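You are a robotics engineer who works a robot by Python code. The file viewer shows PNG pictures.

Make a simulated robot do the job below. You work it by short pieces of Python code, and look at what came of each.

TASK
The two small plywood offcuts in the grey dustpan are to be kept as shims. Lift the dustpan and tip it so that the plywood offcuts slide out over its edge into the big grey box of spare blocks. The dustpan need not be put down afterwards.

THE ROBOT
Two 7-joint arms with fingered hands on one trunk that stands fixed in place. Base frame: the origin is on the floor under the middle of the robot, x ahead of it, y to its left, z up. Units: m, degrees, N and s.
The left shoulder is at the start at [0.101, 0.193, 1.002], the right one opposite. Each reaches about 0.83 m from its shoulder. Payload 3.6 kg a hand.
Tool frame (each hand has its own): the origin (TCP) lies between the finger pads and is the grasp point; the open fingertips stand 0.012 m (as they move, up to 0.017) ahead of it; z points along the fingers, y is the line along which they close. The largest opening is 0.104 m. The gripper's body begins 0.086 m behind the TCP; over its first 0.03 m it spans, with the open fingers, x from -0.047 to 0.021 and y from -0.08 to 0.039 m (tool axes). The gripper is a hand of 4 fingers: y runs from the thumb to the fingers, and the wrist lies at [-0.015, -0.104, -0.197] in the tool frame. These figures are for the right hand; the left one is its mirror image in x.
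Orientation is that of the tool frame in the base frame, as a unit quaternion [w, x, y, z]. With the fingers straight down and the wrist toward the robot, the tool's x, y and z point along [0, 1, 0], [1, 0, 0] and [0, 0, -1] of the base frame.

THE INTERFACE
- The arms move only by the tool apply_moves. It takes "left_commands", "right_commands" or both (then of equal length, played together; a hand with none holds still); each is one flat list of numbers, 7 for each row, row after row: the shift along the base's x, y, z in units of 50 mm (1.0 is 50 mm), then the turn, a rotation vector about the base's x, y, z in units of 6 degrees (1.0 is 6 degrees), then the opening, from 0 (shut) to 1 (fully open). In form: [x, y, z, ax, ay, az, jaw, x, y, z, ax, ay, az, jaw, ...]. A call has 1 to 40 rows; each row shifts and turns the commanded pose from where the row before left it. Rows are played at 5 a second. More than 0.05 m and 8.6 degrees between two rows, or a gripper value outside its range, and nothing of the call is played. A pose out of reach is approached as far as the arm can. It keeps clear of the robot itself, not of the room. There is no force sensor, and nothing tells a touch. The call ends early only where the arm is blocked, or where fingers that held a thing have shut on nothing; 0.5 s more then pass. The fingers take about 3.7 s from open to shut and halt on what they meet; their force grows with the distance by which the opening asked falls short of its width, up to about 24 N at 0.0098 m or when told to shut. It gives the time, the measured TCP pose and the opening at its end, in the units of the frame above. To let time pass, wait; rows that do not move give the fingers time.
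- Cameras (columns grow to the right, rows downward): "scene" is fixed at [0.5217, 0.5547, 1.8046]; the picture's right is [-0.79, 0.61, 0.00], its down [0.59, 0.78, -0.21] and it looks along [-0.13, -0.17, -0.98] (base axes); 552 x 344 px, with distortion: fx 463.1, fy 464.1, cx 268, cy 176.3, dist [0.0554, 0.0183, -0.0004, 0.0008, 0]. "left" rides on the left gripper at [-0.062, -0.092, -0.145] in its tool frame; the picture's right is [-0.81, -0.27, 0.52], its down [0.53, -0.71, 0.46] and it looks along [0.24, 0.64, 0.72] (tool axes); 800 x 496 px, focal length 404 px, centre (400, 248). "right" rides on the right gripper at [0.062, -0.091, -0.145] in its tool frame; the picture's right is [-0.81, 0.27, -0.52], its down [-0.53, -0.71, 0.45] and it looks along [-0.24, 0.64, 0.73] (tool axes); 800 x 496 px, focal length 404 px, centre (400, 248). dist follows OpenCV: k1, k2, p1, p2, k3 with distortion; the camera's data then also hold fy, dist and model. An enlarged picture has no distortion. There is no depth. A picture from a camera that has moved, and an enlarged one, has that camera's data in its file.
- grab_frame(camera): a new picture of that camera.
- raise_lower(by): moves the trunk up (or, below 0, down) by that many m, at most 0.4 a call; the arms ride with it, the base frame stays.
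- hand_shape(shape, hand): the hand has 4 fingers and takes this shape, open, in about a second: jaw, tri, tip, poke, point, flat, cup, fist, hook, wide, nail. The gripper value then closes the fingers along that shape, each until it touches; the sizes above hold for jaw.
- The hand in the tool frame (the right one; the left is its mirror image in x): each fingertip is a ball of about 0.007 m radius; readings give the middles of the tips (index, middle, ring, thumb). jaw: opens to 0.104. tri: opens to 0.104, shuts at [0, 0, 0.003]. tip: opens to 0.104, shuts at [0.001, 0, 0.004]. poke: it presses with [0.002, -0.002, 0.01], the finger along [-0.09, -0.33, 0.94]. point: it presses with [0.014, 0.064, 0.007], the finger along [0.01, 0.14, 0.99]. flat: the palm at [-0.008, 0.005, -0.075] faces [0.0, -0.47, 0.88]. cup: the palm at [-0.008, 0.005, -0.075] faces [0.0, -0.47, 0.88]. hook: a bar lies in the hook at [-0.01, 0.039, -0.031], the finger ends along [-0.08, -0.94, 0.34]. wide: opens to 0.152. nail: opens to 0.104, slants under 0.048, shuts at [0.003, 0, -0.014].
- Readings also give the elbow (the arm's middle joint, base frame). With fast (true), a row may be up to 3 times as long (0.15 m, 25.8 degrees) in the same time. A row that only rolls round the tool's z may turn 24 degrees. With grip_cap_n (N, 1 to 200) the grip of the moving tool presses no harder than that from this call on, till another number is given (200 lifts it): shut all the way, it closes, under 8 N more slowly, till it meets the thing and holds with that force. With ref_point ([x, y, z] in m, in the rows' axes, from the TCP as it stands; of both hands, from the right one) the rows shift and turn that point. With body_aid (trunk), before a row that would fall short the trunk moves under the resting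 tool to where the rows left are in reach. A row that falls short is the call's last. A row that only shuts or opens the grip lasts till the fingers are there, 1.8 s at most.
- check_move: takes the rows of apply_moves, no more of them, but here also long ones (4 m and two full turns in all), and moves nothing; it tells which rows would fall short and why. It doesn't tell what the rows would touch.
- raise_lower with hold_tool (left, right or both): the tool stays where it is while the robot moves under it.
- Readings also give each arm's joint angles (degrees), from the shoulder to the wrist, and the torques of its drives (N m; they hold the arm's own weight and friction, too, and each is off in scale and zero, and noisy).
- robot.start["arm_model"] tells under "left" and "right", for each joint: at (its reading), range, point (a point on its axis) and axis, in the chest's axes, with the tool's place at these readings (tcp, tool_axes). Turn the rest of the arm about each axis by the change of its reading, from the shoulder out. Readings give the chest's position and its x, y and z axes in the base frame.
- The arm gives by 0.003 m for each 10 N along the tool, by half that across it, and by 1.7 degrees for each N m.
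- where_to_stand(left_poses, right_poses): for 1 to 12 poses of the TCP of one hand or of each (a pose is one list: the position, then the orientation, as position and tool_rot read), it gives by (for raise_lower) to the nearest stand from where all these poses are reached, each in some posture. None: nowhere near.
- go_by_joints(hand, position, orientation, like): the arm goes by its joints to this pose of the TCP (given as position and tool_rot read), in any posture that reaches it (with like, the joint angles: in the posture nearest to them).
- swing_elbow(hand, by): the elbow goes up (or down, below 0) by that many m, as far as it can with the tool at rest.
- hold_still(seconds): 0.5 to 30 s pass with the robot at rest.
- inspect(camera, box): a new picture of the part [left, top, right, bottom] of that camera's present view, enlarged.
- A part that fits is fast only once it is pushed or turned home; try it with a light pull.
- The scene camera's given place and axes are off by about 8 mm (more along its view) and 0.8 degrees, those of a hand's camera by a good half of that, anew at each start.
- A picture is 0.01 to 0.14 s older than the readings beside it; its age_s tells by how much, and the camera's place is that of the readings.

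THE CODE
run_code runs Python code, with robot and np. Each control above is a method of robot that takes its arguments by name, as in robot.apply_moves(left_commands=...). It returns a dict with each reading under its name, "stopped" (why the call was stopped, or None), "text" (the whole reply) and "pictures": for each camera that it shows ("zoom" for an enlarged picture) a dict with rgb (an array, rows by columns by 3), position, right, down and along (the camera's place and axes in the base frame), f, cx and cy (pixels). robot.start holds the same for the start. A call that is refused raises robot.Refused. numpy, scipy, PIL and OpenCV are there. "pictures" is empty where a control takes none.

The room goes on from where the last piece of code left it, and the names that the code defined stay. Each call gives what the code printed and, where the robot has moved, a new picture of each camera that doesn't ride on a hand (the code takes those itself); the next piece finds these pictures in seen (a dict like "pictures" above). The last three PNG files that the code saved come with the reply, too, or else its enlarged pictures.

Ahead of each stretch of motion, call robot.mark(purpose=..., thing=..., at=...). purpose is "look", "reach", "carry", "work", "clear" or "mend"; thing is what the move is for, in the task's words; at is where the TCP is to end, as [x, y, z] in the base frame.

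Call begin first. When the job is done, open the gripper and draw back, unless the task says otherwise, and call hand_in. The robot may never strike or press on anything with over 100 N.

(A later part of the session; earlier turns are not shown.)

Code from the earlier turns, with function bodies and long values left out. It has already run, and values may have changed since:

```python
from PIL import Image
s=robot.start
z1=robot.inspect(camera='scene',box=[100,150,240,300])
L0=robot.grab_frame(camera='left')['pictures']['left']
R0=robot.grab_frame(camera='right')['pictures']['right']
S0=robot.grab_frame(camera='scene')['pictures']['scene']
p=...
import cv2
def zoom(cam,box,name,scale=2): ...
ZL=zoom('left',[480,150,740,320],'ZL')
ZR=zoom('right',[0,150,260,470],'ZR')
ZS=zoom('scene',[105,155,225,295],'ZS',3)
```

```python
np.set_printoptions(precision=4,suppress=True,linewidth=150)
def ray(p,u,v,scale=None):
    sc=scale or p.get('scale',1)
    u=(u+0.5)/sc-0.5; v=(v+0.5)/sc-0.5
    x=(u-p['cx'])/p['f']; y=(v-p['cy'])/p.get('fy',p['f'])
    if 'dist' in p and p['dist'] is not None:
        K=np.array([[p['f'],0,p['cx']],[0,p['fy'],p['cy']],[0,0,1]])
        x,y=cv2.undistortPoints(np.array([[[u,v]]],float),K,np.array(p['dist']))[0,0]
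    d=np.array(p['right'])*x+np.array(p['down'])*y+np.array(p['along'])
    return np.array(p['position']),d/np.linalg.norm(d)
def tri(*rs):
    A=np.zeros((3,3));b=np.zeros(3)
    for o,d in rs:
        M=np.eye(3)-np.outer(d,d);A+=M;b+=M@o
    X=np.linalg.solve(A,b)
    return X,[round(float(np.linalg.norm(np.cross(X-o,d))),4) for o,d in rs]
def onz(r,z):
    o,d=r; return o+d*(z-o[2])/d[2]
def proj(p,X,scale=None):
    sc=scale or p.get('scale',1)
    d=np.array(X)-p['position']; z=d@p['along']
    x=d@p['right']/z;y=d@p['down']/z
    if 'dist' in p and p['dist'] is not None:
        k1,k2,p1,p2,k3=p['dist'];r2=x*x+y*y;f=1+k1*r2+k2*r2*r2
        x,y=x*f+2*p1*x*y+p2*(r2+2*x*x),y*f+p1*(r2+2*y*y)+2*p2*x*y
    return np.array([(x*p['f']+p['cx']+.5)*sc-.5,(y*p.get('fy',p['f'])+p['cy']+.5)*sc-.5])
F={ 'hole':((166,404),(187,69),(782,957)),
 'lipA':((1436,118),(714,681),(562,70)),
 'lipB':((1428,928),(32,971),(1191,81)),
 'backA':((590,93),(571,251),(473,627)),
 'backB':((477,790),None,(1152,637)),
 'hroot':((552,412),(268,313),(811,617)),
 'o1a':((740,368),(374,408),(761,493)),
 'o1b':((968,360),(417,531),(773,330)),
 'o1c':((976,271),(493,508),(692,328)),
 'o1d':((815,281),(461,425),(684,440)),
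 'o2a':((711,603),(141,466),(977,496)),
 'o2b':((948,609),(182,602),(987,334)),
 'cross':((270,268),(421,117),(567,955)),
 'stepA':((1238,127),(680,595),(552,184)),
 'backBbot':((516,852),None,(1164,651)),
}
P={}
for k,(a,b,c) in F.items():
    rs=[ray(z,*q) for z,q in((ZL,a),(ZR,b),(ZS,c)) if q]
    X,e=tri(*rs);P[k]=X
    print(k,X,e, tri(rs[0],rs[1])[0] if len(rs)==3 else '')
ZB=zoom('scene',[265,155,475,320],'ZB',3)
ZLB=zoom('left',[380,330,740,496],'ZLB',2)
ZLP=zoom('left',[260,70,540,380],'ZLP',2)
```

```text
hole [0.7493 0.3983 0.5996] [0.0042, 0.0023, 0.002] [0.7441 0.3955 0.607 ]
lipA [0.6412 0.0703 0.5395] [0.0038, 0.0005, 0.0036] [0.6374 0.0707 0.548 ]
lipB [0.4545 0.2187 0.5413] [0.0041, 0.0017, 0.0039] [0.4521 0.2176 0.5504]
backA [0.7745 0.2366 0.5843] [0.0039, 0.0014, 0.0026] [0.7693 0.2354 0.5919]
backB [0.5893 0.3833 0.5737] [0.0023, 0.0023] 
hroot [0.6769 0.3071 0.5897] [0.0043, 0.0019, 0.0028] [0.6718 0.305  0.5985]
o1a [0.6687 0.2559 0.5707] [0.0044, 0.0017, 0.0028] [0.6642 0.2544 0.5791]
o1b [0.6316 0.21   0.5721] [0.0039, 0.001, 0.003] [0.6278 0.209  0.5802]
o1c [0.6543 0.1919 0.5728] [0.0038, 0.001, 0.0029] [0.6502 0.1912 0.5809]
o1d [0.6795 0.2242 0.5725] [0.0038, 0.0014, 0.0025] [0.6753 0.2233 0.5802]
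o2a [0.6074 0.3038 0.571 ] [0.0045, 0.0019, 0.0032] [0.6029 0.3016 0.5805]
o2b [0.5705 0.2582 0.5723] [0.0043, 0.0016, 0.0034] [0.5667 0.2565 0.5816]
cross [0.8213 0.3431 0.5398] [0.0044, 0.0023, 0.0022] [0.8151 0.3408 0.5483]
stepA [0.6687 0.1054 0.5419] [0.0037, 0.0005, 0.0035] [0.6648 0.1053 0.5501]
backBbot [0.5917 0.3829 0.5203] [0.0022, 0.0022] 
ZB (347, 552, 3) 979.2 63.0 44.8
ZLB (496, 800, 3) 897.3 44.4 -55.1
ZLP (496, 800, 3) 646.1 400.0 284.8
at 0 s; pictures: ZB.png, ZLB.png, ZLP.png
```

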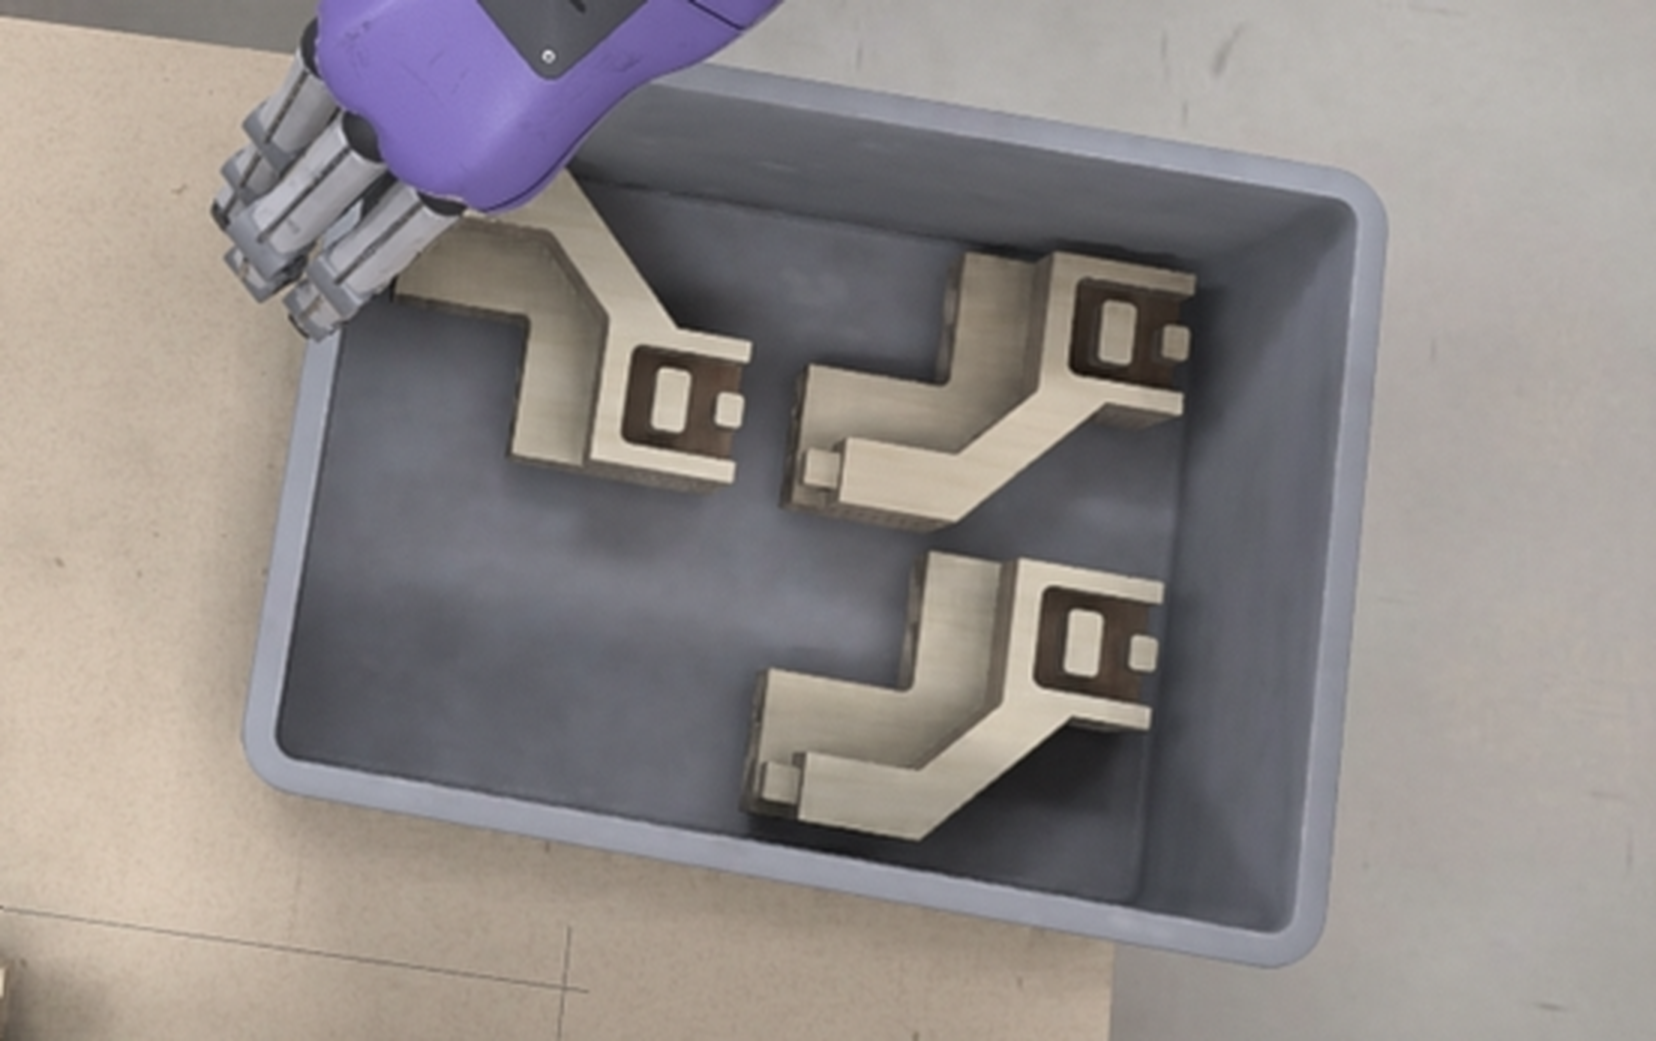

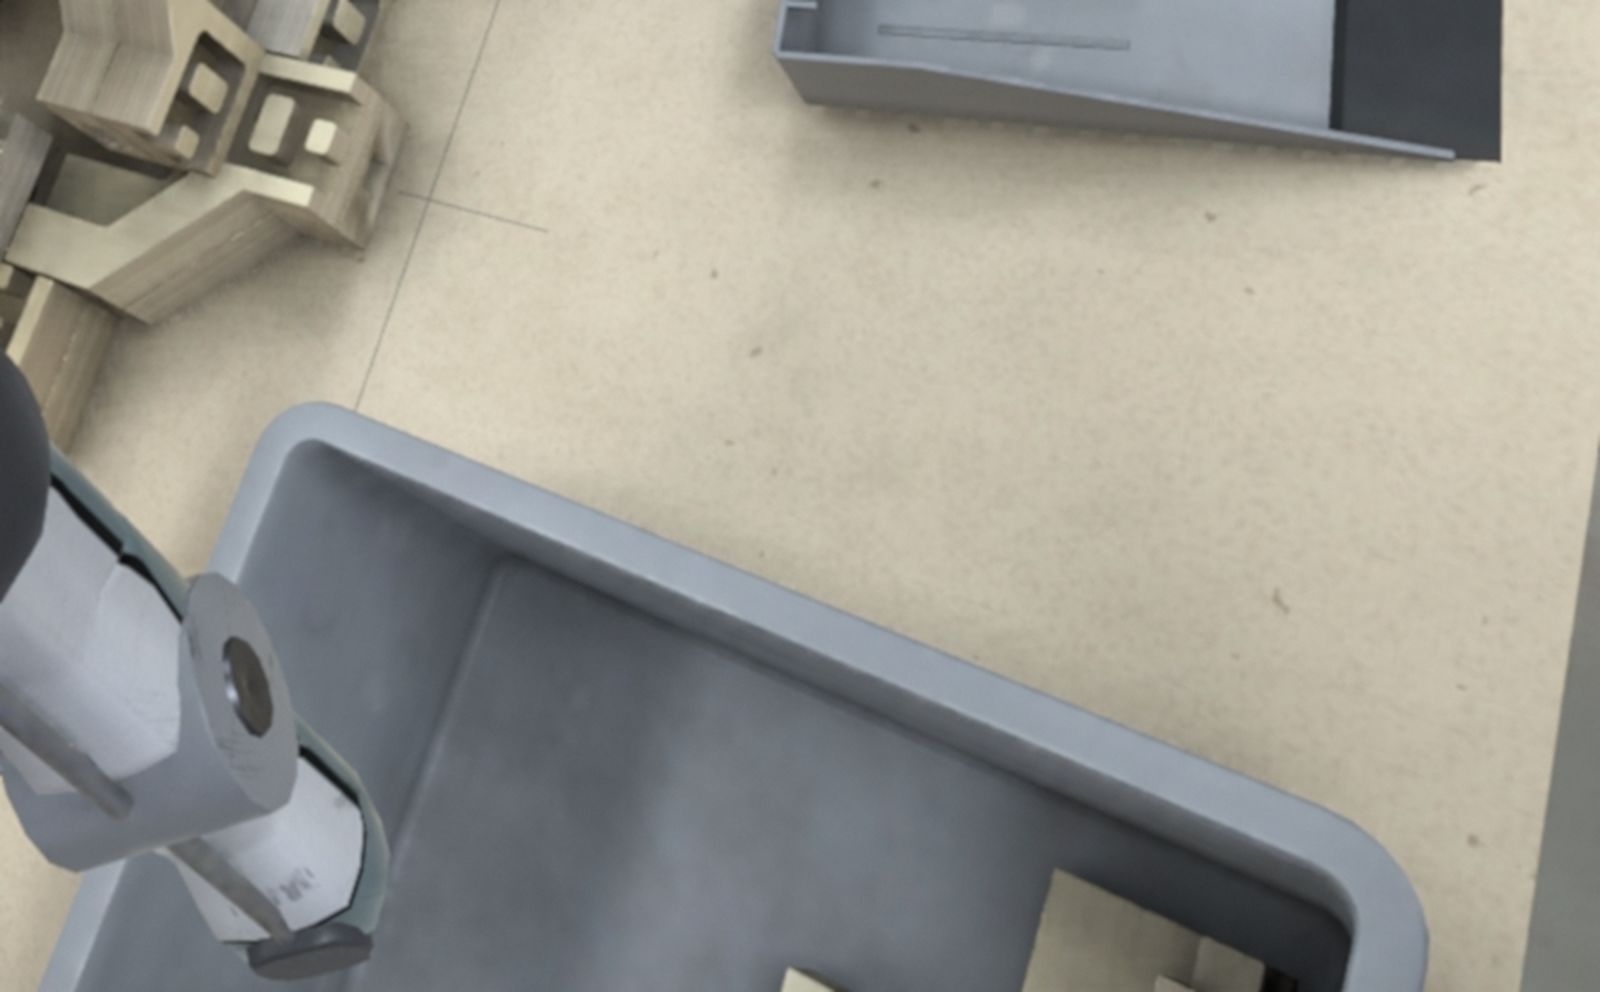

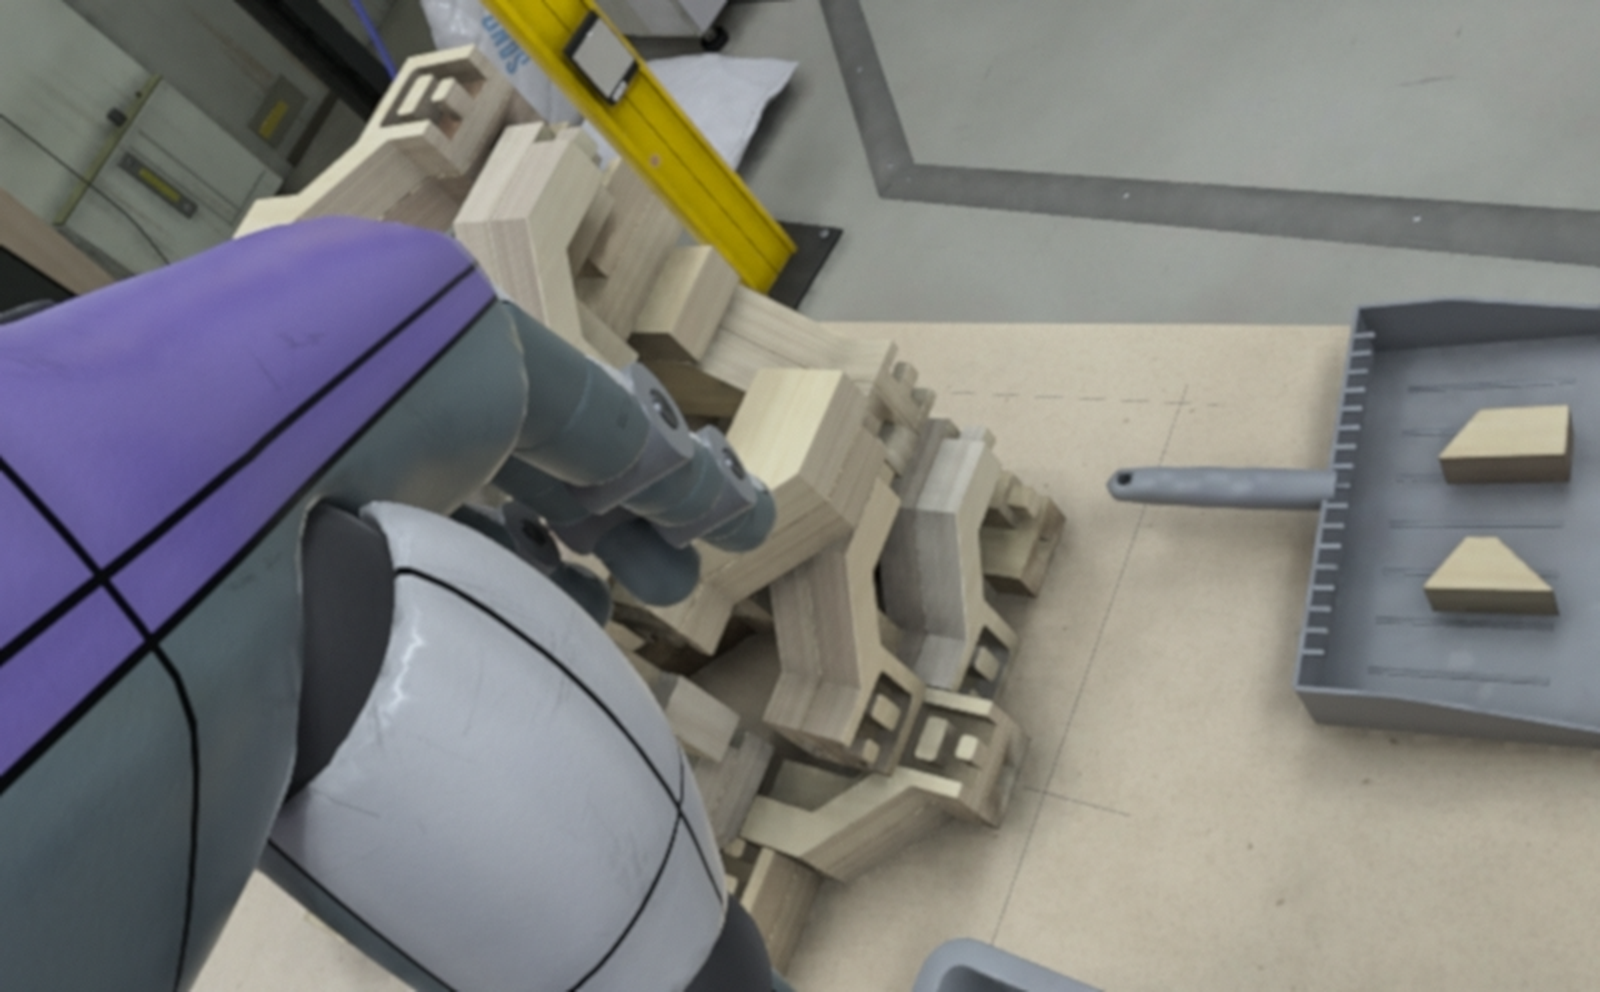

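```python
from scipy.spatial.transform import Rotation as Rot
from scipy.optimize import least_squares
L0d=dict(L0,scale=2);R0d=dict(R0,scale=2);S0d=dict(S0,scale=3)
obs={}
for k,(a,b,c) in F.items():
    obs[k]=[(cam,z,q) for cam,z,q in(('L',ZL,a),('R',ZR,b),('S',ZS,c)) if q]
del obs['backBbot']
obs['tcorner']=[('L',L0d,(1537,346)),('R',ZR,(738,811)),('S',S0d,(406,433))]
obs['sp1']=[('L',ZL,(658,884)),('S',ZS,(1190,538))]
obs['sp2']=[('L',ZL,(607,958)),('S',ZS,(1253,568))]
obs['sp3']=[('L',ZL,(1463,359)),('S',ZS,(770,58)),('R',ZR,(540,771))]
obs['sp4']=[('L',ZLB,(1210,217)),('S',ZS,(1259,283))]
obs['sp5']=[('L',ZLB,(755,351)),('S',ZS,(1439,661))]
obs['sp6']=[('L',ZLB,(714,273)),('S',ZS,(1365,715))]
obs['sp7']=[('L',ZLB,(1280,600)),('S',ZS,(1582,223))]
obs['riv1']=[('L',L0d,(1445,298)),('R',ZR,(1053,638)),('S',ZS,(10,240))]
obs['riv2']=[('L',ZLP,(1417,218)),('R',ZR,(989,308)),('S',S0d,(43,845))]
obs['riv3']=[('L',ZLP,(1126,196)),('R',ZR,(936,40))]
table=['tcorner','cross']+['sp%d'%i for i in range(1,8)]
def adj(p,c):
    R=Rot.from_rotvec(c[3:]).as_matrix()
    q=dict(p);q['position']=np.array(p['position'])+c[:3]
    for k in('right','down','along'):q[k]=R@np.array(p[k])
    return q
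keys=list(obs)
X0=np.array([tri(*[ray(z,*q) for _,z,q in obs[k]])[0] for k in keys])
for k,x in zip(keys,X0):
    if k not in F: print(k,x,tri(*[ray(z,*q) for _,z,q in obs[k]])[1])
def res(v):
    C={'L':v[0:6],'R':v[6:12],'S':v[12:18]};zt=v[18];X=v[19:].reshape(-1,3)
    r=[]
    for n,(sp,sr) in(('L',(.003,.3)),('R',(.003,.3)),('S',(.006,.5))):
        r+=list(C[n][:3]/sp)+list(C[n][3:]/np.radians(sr))
    for k,x in zip(keys,X):
        for cam,z,q in obs[k]:
            e=(proj(adj(z,C[cam]),x)-q)/z['scale']/z['f']
            r+=list(e/0.0008)
        if k in table:r.append((x[2]-zt)/0.0003)
    return np.array(r)
sol=least_squares(res,np.r_[np.zeros(18),.54,X0.ravel()],x_scale=0.01)
v=sol.x;C={'L':v[0:6],'R':v[6:12],'S':v[12:18]};print(C,v[18],sol.cost)
cov=np.linalg.inv(sol.jac.T@sol.jac);sd=np.sqrt(np.diag(cov))
P=dict(zip(keys,v[19:].reshape(-1,3)))
for i,k in enumerate(keys):print(k,P[k],sd[19+3*i:22+3*i])
```

```text
tcorner [0.5955 0.0311 0.5397] [0.0038, 0.0006, 0.0039]
sp1 [0.5595 0.3555 0.5261] [0.0026, 0.0026]
sp2 [0.5476 0.3787 0.5255] [0.0024, 0.0024]
sp3 [0.5763 0.114  0.5392] [0.0039, 0.0037, 0.0007]
sp4 [0.4824 0.2934 0.5256] [0.0029, 0.0029]
sp5 [0.5136 0.4483 0.5244] [0.0018, 0.0018]
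sp6 [0.547  0.4471 0.5248] [0.0022, 0.0022]
sp7 [0.3718 0.3483 0.5194] [0.0028, 0.0028]
riv1 [ 0.969  -0.2218  0.0335] [0.0048, 0.0008, 0.004]
riv2 [ 1.2653 -0.0067  0.0355] [0.0046, 0.0021, 0.0035]
riv3 [1.5516 0.2067 0.0438] [0.0036, 0.0036]
{'L': array([-0.0003, -0.0002,  0.002 ,  0.0024, -0.0017, -0.0022]), 'R': array([ 0.0009,  0.0008, -0.0024, -0.0038,  0.0014,  0.0007]), 'S': array([-0.0025, -0.0025,  0.0015, -0.003 ,  0.0017,  0.0011])} 0.546914883144302 5.7100181212243
hole [0.7453 0.3949 0.6055] [0.0042 0.0031 0.0062]
lipA [0.6378 0.0699 0.5477] [0.0037 0.0037 0.0069]
lipB [0.453  0.2167 0.5473] [0.003  0.0029 0.0065]
backA [0.7697 0.2346 0.5916] [0.0043 0.0031 0.0064]
backB [0.5834 0.3819 0.5915] [0.0034 0.003  0.0065]
hroot [0.673  0.3043 0.5968] [0.0037 0.003  0.0062]
o1a [0.6651 0.2536 0.578 ] [0.0037 0.003  0.0064]
o1b [0.6285 0.2082 0.5793] [0.0035 0.003  0.0064]
o1c [0.6507 0.1903 0.5803] [0.0036 0.0031 0.0064]
o1d [0.6758 0.2224 0.5797] [0.0038 0.0031 0.0064]
o2a [0.6042 0.301  0.5781] [0.0034 0.0029 0.0063]
o2b [0.5678 0.2558 0.5794] [0.0032 0.0029 0.0063]
cross [0.8163 0.3401 0.5469] [0.0048 0.0033 0.0067]
stepA [0.665  0.1046 0.5499] [0.0038 0.0035 0.0069]
tcorner [0.5928 0.0307 0.5469] [0.0034 0.0039 0.0067]
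sp1 [0.5535 0.3548 0.5469] [0.0032 0.003  0.0067]
sp2 [0.5418 0.3776 0.5469] [0.0032 0.003  0.0067]
sp3 [0.5737 0.113  0.5469] [0.0033 0.0034 0.0067]
sp4 [0.4779 0.2943 0.5469] [0.003  0.0029 0.0067]
sp5 [0.5084 0.4459 0.5469] [0.0031 0.0032 0.0067]
sp6 [0.5412 0.4446 0.5469] [0.0032 0.0032 0.0067]
sp7 [0.3699 0.3485 0.5469] [0.0029 0.0029 0.0067]
riv1 [ 0.9631 -0.2207  0.0447] [0.0087 0.0086 0.0169]
riv2 [ 1.2561 -0.007   0.0479] [0.0116 0.0066 0.0161]
riv3 [1.5526 0.2052 0.0429] [0.0171 0.0059 0.0179]
at 0 s; pictures: none, as the robot has not moved
```

```python
aZL,aZLB,aZLP,aL0=[adj(z,C['L']) for z in(ZL,ZLB,ZLP,L0d)]
aZR,aR0=[adj(z,C['R']) for z in(ZR,R0d)]
aZS,aZB,aS0=[adj(z,C['S']) for z in(ZS,ZB,S0d)]
print('rim inner corner',tri(ray(aZLB,310,438),ray(aZB,284,752)))
print('rim outer corner',tri(ray(aZLB,305,402),ray(aZB,256,778)))
print('block corner',tri(ray(aZLB,1057,868),ray(aZB,396,293)))
print('block corner2',tri(ray(aZLB,789,967),ray(aZB,512,455)))
print('floor corner',onz(ray(aZLB,503,562),0.551))
zr=tri(ray(aZLB,310,438),ray(aZB,284,752))[0][2]
for q in[(272,756),(1294,935),(1360,202),(700,88),(340,340),(238,788),(1320,975),(1392,175)]:print(q,onz(ray(aZB,*q),zr))
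for q in[(1355,890),(1425,850),(800,660),(800,598)]:print(q,onz(ray(aZLB,*q),zr))
for q in[(1140,900),(1195,275),(580,178)]:print('floor',q,onz(ray(aZB,*q),.551))
# handle outline
for q in[(782,640),(845,640),(767,790),(836,790),(757,960),(815,960),(783,997)]:print('h',q,onz(ray(aZS,*q),.592))
ZSP=zoom('scene',[120,270,280,344],'ZSP',3)
ZRP=zoom('right',[0,0,200,200],'ZRP',2)
ZLH=zoom('left',[480,180,600,260],'ZLH',2)
```

```text
rim inner corner (array([0.4872, 0.5631, 0.7168]), [0.0016, 0.0016])
rim outer corner (array([0.5012, 0.5636, 0.7088]), [0.0024, 0.0024])
block corner (array([0.3278, 0.4443, 0.5767]), [0.0002, 0.0002])
block corner2 (array([0.3316, 0.5278, 0.5761]), [0.0, 0.0])
floor corner [0.4815 0.5642 0.551 ]
(272, 756) [0.4906 0.5629 0.7168]
(1294, 935) [0.2382 0.8349 0.7168]
(1360, 202) [0.0388 0.6506 0.7168]
(700, 88) [0.2086 0.465  0.7168]
(340, 340) [0.3772 0.458  0.7168]
(238, 788) [0.5073 0.5644 0.7168]
(1320, 975) [0.2401 0.8508 0.7168]
(1392, 175) [0.0221 0.6503 0.7168]
(1355, 890) [0.292  0.3818 0.7168]
(1425, 850) [0.2938 0.3655 0.7168]
(800, 660) [0.3759 0.4619 0.7168]
(800, 598) [0.3887 0.4544 0.7168]
floor (1140, 900) [0.2367 0.8287 0.551 ]
floor (1195, 275) [0.0441 0.6461 0.551 ]
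floor (580, 178) [0.2286 0.4511 0.551 ]
h (782, 640) [0.6866 0.3041 0.592 ]
h (845, 640) [0.6692 0.3175 0.592 ]
h (767, 790) [0.72   0.3435 0.592 ]
h (836, 790) [0.701 0.358 0.592]
h (757, 960) [0.7551 0.3886 0.592 ]
h (815, 960) [0.7394 0.4007 0.592 ]
h (783, 997) [0.7551 0.4042 0.592 ]
ZSP (347, 552, 3) 1608.7 510.4 -262.5
ZRP (496, 800, 3) 1001.4 992.0 615.0
ZLH (496, 800, 3) 2503.5 -468.0 421.6
at 0 s; pictures: ZSP.png, ZRP.png, ZLH.png
```

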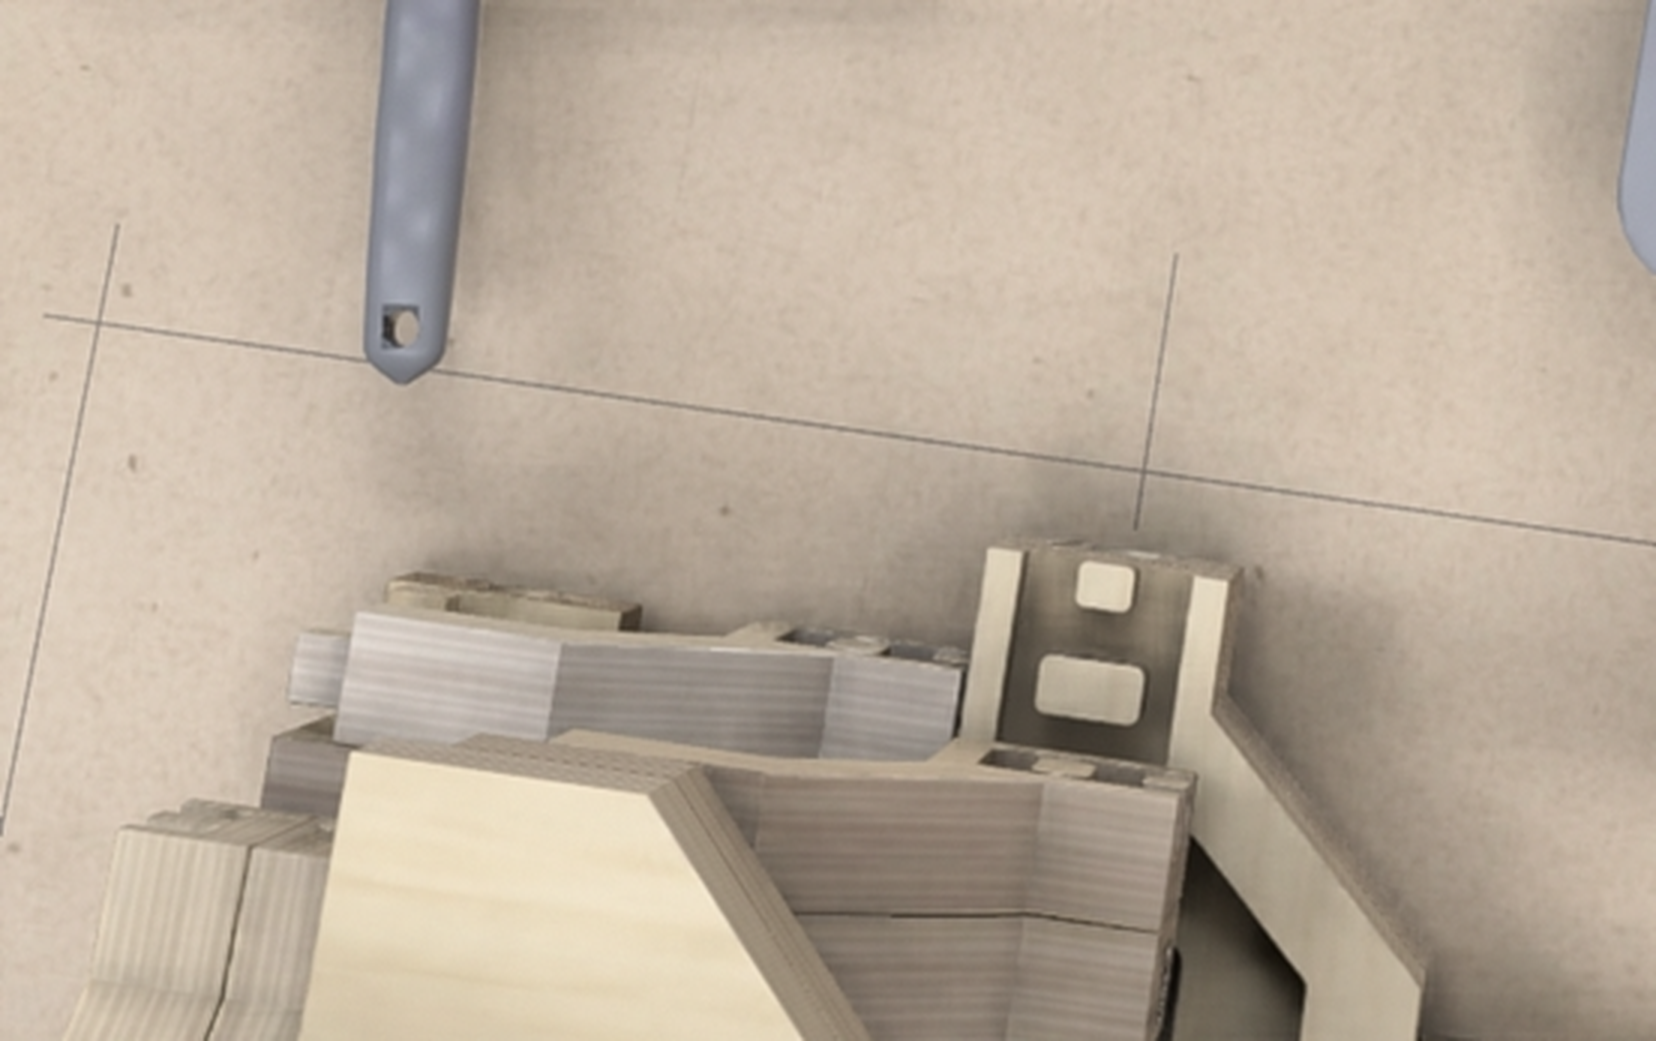

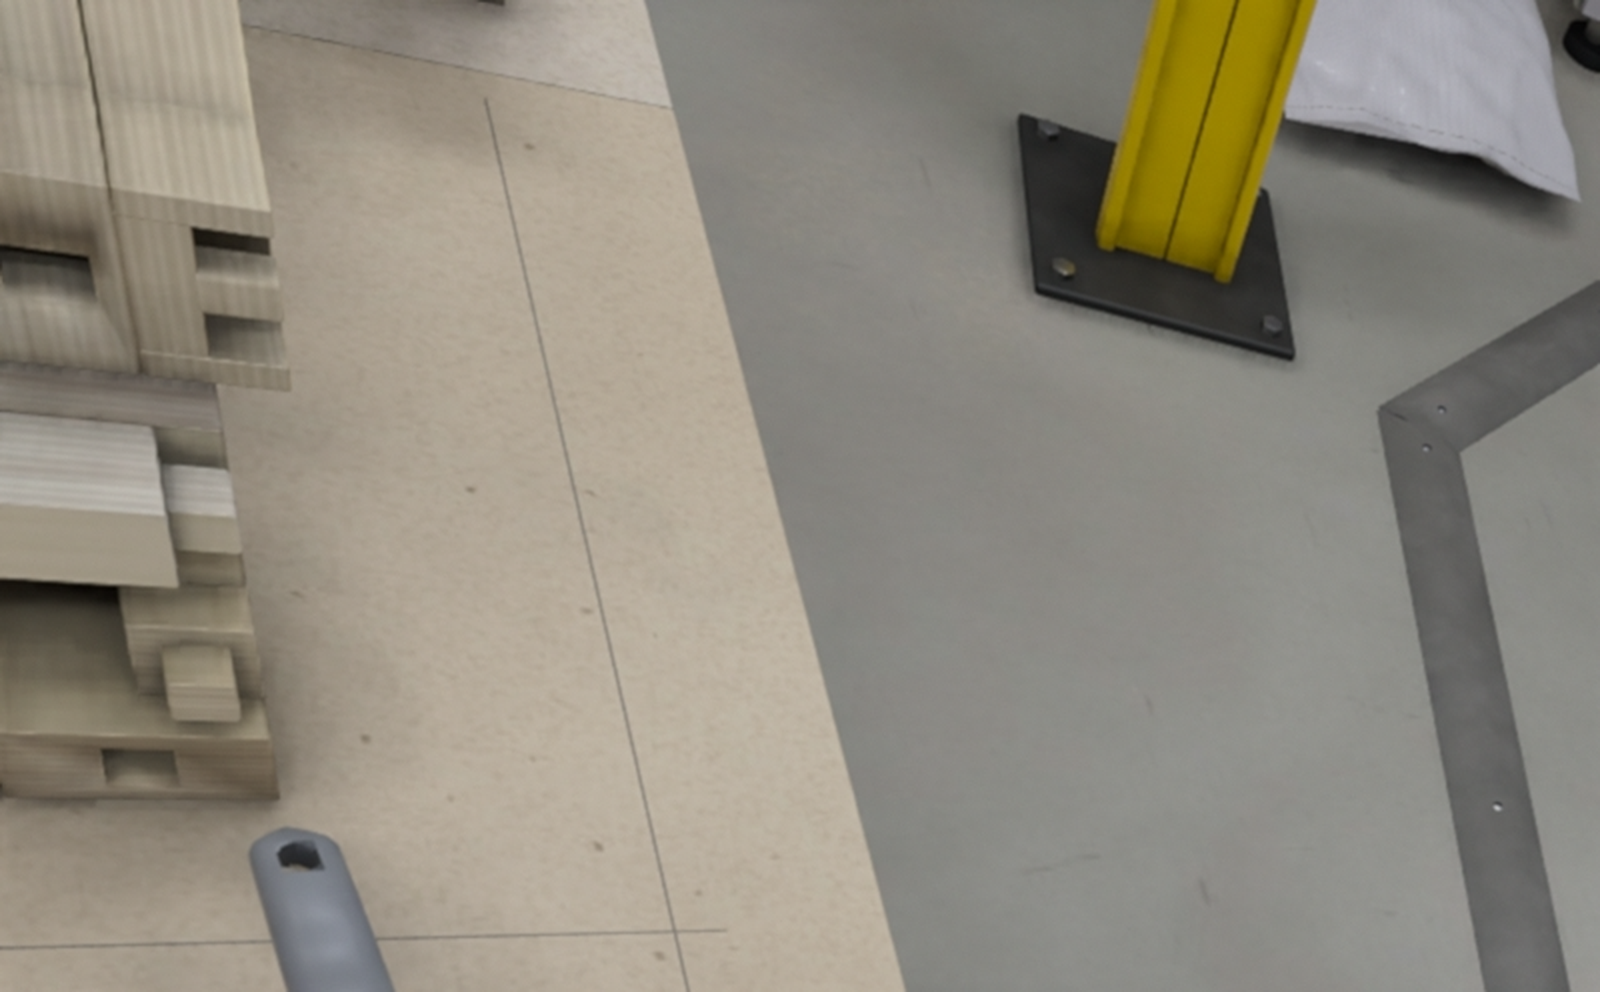

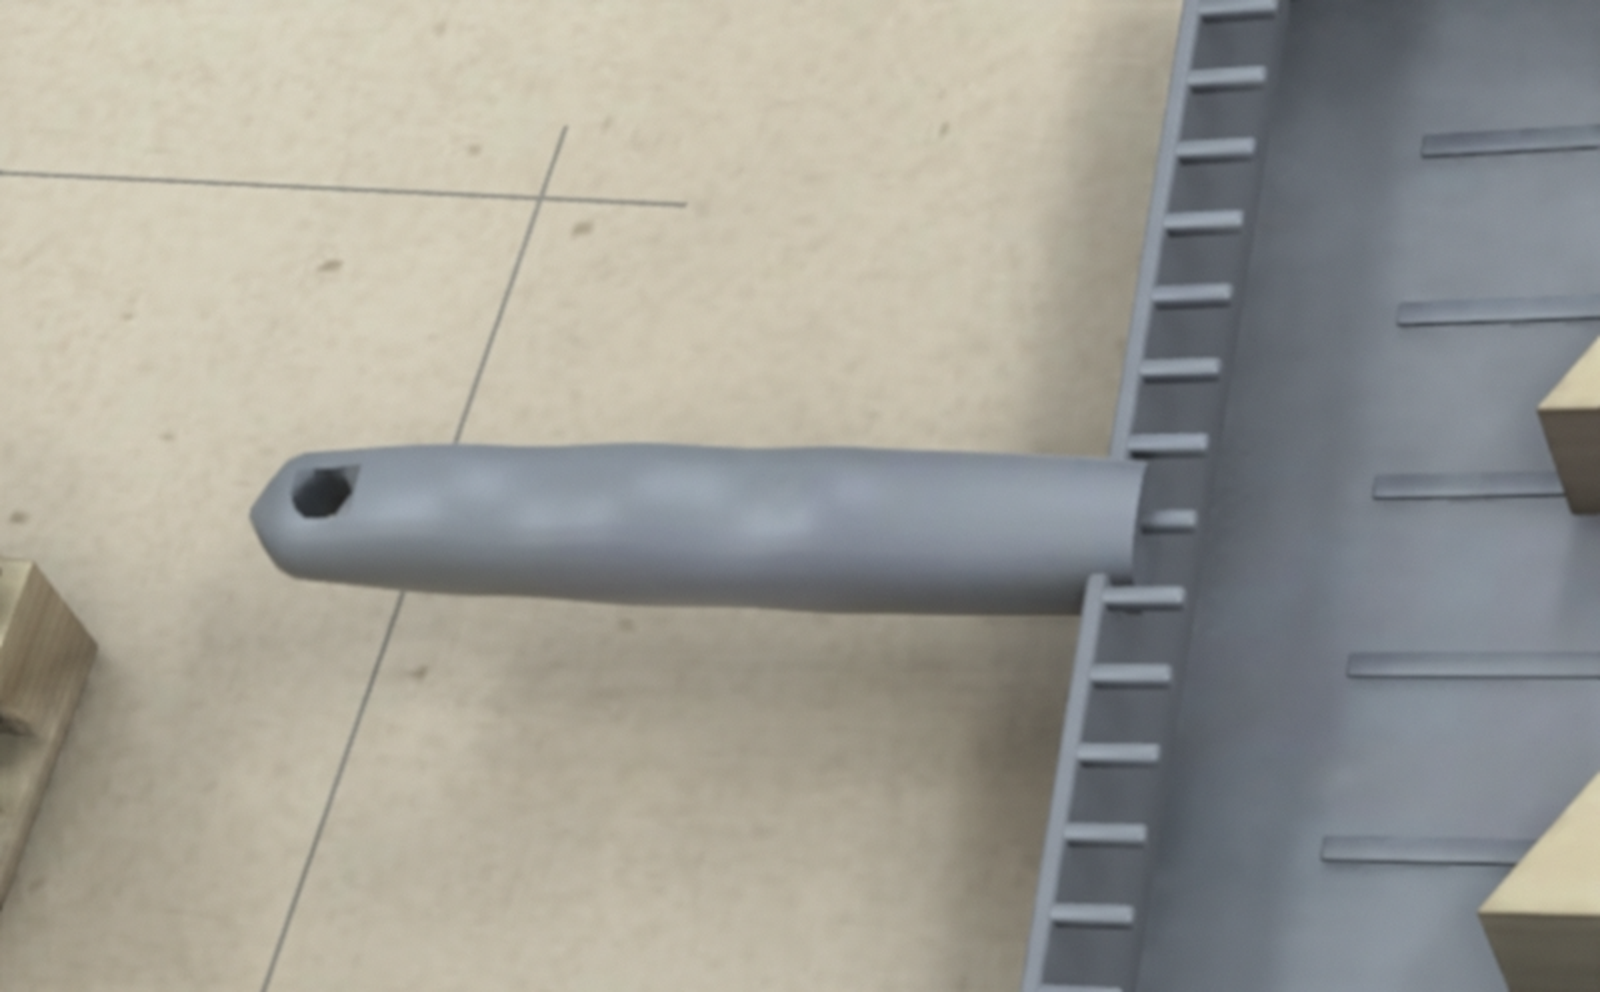

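```python
for q in[(320,371),(460,408),(505,280),(365,338),(438,360),(445,310)]:print('post',q,onz(ray(aS0,*q),0.01))
aZSP=adj(ZSP,C['S']);aZRP=adj(ZRP,C['R']);aZLH=adj(ZLH,C['L'])
print('stack',tri(ray(aZSP,352,752),ray(aZLP,840,371)),tri(ray(aZSP,648,795),ray(aZLP,800,475)),tri(ray(aZSP,356,612),ray(aZLP,985,440),ray(aZRP,165,513)))
# arm model
AM=robot.start['arm_model']
def fk(q,side='left',chest=None):
    m=AM[side];R=np.eye(3);t=np.zeros(3);pts=[]
    for i in range(7):
        p=np.array(m['point'][i]);a=np.array(m['axis'][i]);a=a/np.linalg.norm(a)
        pts.append(R@p+t)
        Ri=Rot.from_rotvec(a*np.radians(q[i]-m['at'][i])).as_matrix()
        t=R@(p-Ri@p)+t;R=R@Ri
    tcp=R@np.array(m['tcp'])+t;A=R@np.array(m['tool_axes']).T
    cp,cA=chest or (np.array(s['chest position']),np.array(s['chest axes']).T)
    return cp+cA@tcp,cA@A,[cp+cA@p for p in pts]
print(fk(s['left_joint angles']))
print(fk(s['right_joint angles'],'right')[2])
def q2R(q):return Rot.from_quat([q[1],q[2],q[3],q[0]]).as_matrix()
def R2q(R):
    x,y,z,w=Rot.from_matrix(R).as_quat();return [w,x,y,z]
u=(P['hole']-P['hroot']);print(u/np.linalg.norm(u));u=(P['backA']+P['backB']-P['lipA']-P['lipB']);u[2]=0;u/=np.linalg.norm(u);print(u)
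Z=np.array([0,0,1.]);vv=np.cross(u,Z)
R_flat=np.c_[u,vv,-Z]
G=P['hroot']+u*0.028;G[2]=0.588
for lean in(0,10,20):
    Rg=Rot.from_rotvec(vv*np.radians(lean)).as_matrix()@R_flat
    print(lean,Rg[:,2],robot.where_to_stand(left_poses=[list(G)+R2q(Rg)])['text'])
ZPost=zoom('scene',[0,0,200,150],'ZPost',3)
ZF=zoom('left',[260,140,500,496],'ZF',2)
```

```text
post (320, 371) [ 0.6665 -0.3331  0.01  ]
post (460, 408) [ 0.5469 -0.177   0.01  ]
post (505, 280) [ 0.3943 -0.2904  0.01  ]
post (365, 338) [ 0.5926 -0.3358  0.01  ]
post (438, 360) [ 0.5321 -0.2507  0.01  ]
post (445, 310) [ 0.4841 -0.304   0.01  ]
stack (array([0.7672, 0.4825, 0.7819]), [0.001, 0.001]) (array([0.7253, 0.5253, 0.7776]), [0.0005, 0.0005]) (array([0.7779, 0.4486, 0.6641]), [0.0002, 0.0003, 0.0003])
(array([0.3625, 0.4539, 1.0778]), array([[-0.0011,  1.    ,  0.0002],
       [ 1.    ,  0.0012, -0.0001],
       [-0.    ,  0.0002, -1.    ]]), [array([0.1   , 0.1241, 1.0014]), array([0.0999, 0.1921, 1.0014]), array([0.0999, 0.2857, 1.0013]), array([0.1144, 0.5042, 1.0261]), array([0.1625, 0.5122, 1.1095]), array([0.258 , 0.4688, 1.2749]), array([0.2911, 0.4688, 1.231 ])])
[array([ 0.1001, -0.1251,  1.0014]), array([ 0.1001, -0.1931,  1.0014]), array([ 0.1864, -0.2119,  1.0322]), array([ 0.3899, -0.2288,  1.115 ]), array([ 0.4234, -0.1501,  1.1598]), array([0.4374, 0.0303, 1.2349]), array([0.4706, 0.0303, 1.1911])]
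[0.6222 0.7792 0.0751]
[0.6224 0.7827 0.    ]
0 [ 0.  0. -1.] by: -0.2
10 [ 0.1081  0.1359 -0.9848] by: -0.2
20 [ 0.2129  0.2677 -0.9397] by: -0.1
ZPost (347, 552, 3) 1080.8 651.5 406.5
ZF (496, 800, 3) 562.6 427.9 150.5
at 0 s; pictures: scene, ZPost.png, ZF.png
```

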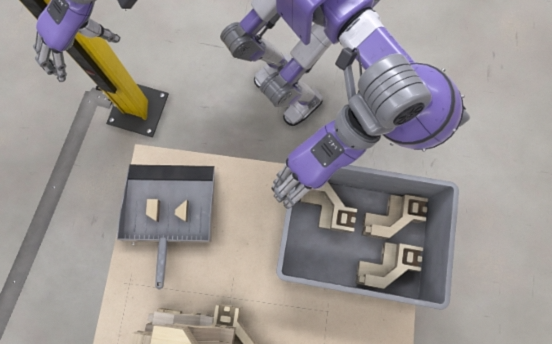

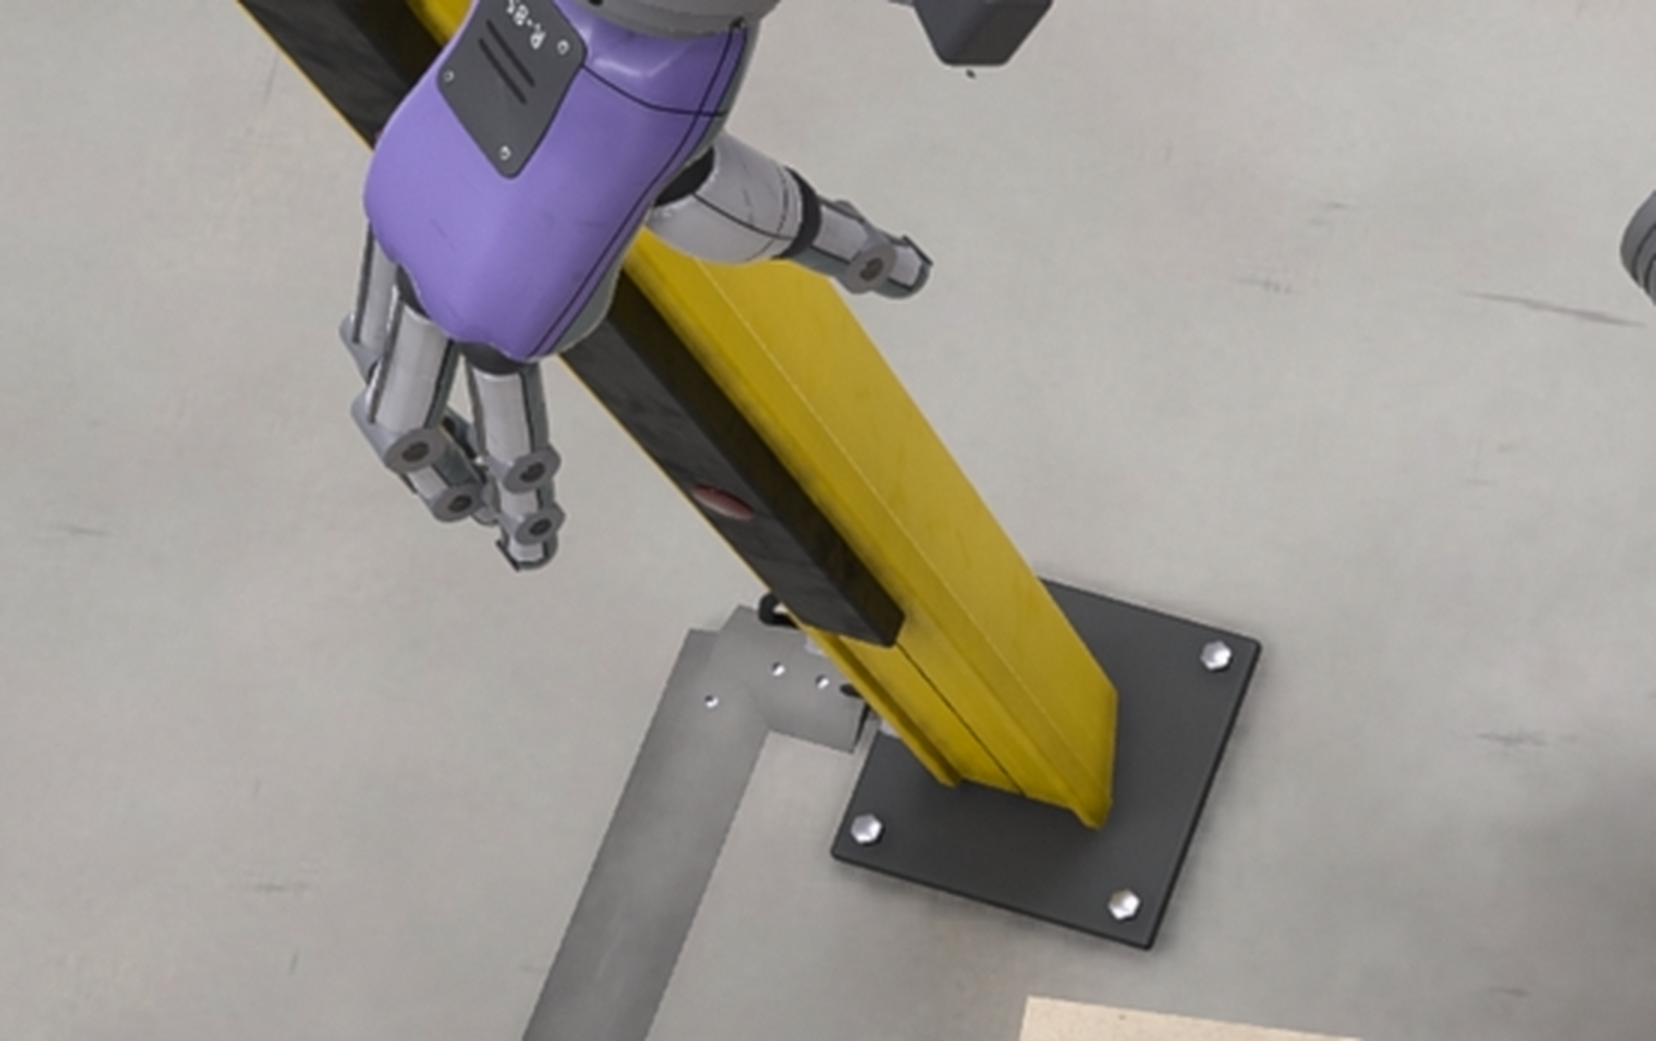

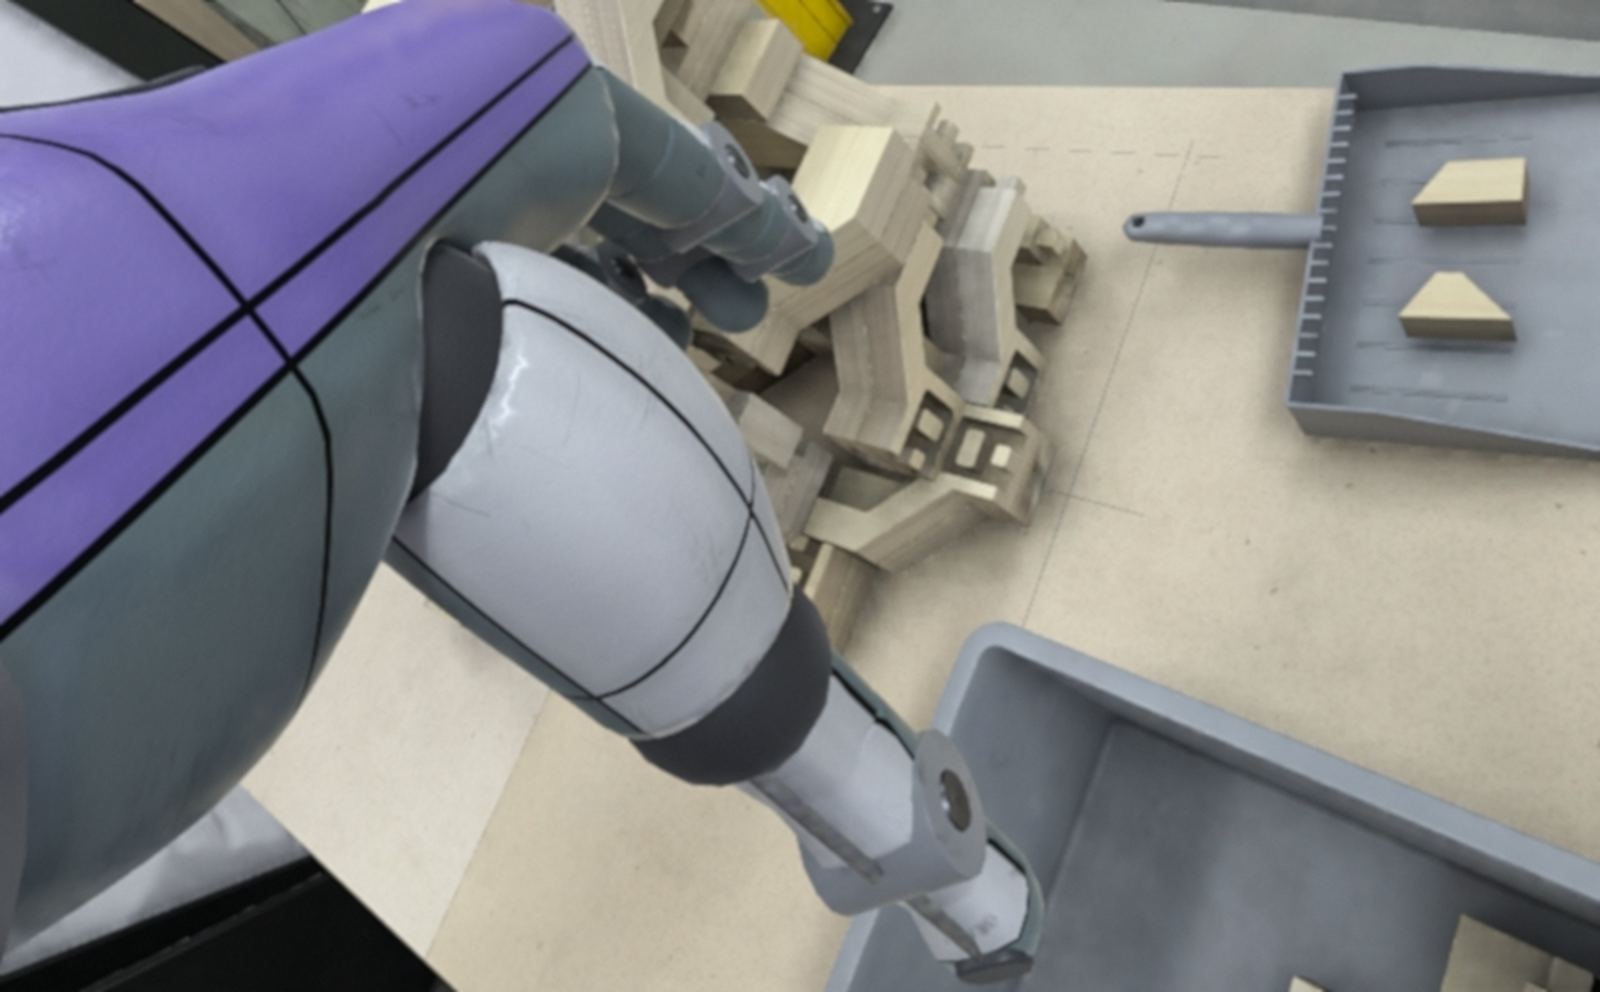

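```python
def RV(ax,deg):return Rot.from_rotvec(np.array(ax)*np.radians(deg)).as_matrix()
def rows_from(poses,p0,R0_):
    out=[]
    for p,R,j in poses:
        out+=list((p-p0)/0.05)+list(np.degrees(Rot.from_matrix(R@R0_.T).as_rotvec())/6)+[j]
        p0,R0_=p,R
    return [float(x) for x in out]
p_start=np.array(s['left_position']);R_start=q2R(s['left_tool_rot'])
rng=np.array(AM['left']['range'])
def ik(p,R,q0,w=1e-4):
    def f(q):
        t,A,_=fk(q)
        return np.r_[(t-p)*10,Rot.from_matrix(A@R.T).as_rotvec(),w*(q-q0)]
    r=least_squares(f,np.clip(q0,rng[:,0]+.1,rng[:,1]-.1),bounds=(rng[:,0],rng[:,1]))
    return r.x,np.linalg.norm(r.fun[:6])
for lean in(5,10,15,20,25):
    Rg=RV(vv,lean)@R_flat
    q=np.array(s['left_joint angles'])
    pre=G+np.array([0,0,.1])-u*0.03
    for t in np.linspace(0,1,10):
        R=Rot.from_rotvec(Rot.from_matrix(Rg@R_start.T).as_rotvec()*t).as_matrix()@R_start
        q,e=ik(p_start+(pre-p_start)*t,R,q)
    q,e=ik(G,Rg,q)
    print(lean,q.round(),e,fk(q)[2][3],fk(q)[2][5])
    r=robot.check_move(left_commands=rows_from([(pre,Rg,.6),(G,Rg,.6)],p_start,R_start))
    print(r['text'])
print(r)
```

```text
5 [-66. 144.  62.  39. 152. -32. -70.] 0.0001923070864525971 [0.3554 0.3565 0.9244] [0.6073 0.3895 0.7857]
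every row is in reach
left fingertips at the last pose, as now bent (base frame): [[0.732, 0.285, 0.585], [0.743, 0.298, 0.585], [0.754, 0.31, 0.591], [0.644, 0.362, 0.586]]
10 [-66. 140.  66.  48. 135. -25. -60.] 0.00015837818610474105 [0.3455 0.3727 0.9287] [0.5966 0.376  0.7848]
every row is in reach
left fingertips at the last pose, as now bent (base frame): [[0.732, 0.285, 0.584], [0.743, 0.298, 0.586], [0.754, 0.31, 0.593], [0.644, 0.362, 0.586]]
15 [-53. 147.  30.  55.  17.  13.  81.] 0.0009795083699077464 [0.3692 0.35   0.9738] [0.5857 0.3628 0.7822]
every row is in reach
left fingertips at the last pose, as now bent (base frame): [[0.732, 0.286, 0.584], [0.743, 0.298, 0.587], [0.754, 0.31, 0.596], [0.644, 0.363, 0.587]]
20 [-51. 147.  28.  60.  43.   5.  53.] 0.0010939704773713535 [0.3695 0.3507 0.9819] [0.5753 0.3495 0.7783]
every row is in reach
left fingertips at the last pose, as now bent (base frame): [[0.732, 0.286, 0.583], [0.743, 0.298, 0.588], [0.753, 0.309, 0.598], [0.644, 0.363, 0.587]]
25 [-57. 140.  47.  65.  54.  -7.  24.] 1.7971960523824725e-05 [0.3488 0.3782 0.9605] [0.5653 0.3367 0.773 ]
every row is in reach
left fingertips at the last pose, as now bent (base frame): [[0.733, 0.286, 0.583], [0.743, 0.298, 0.589], [0.753, 0.308, 0.6], [0.644, 0.363, 0.587]]
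{'stopped': None, 'text': 'every row is in reach\nleft fingertips at the last pose, as now bent (base frame): [[0.733, 0.286, 0.583], [0.743, 0.298, 0.589], [0.753, 0.308, 0.6], [0.644, 0.363, 0.587]]', 'every row is in reach': '', 'left fingertips at the last pose, as now bent (base frame)': [[0.733, 0.286, 0.583], [0.743, 0.298, 0.589], [0.753, 0.308, 0.6], [0.644, 0.363, 0.587]], 'pictures': {}}
at 0 s; pictures: scene
```

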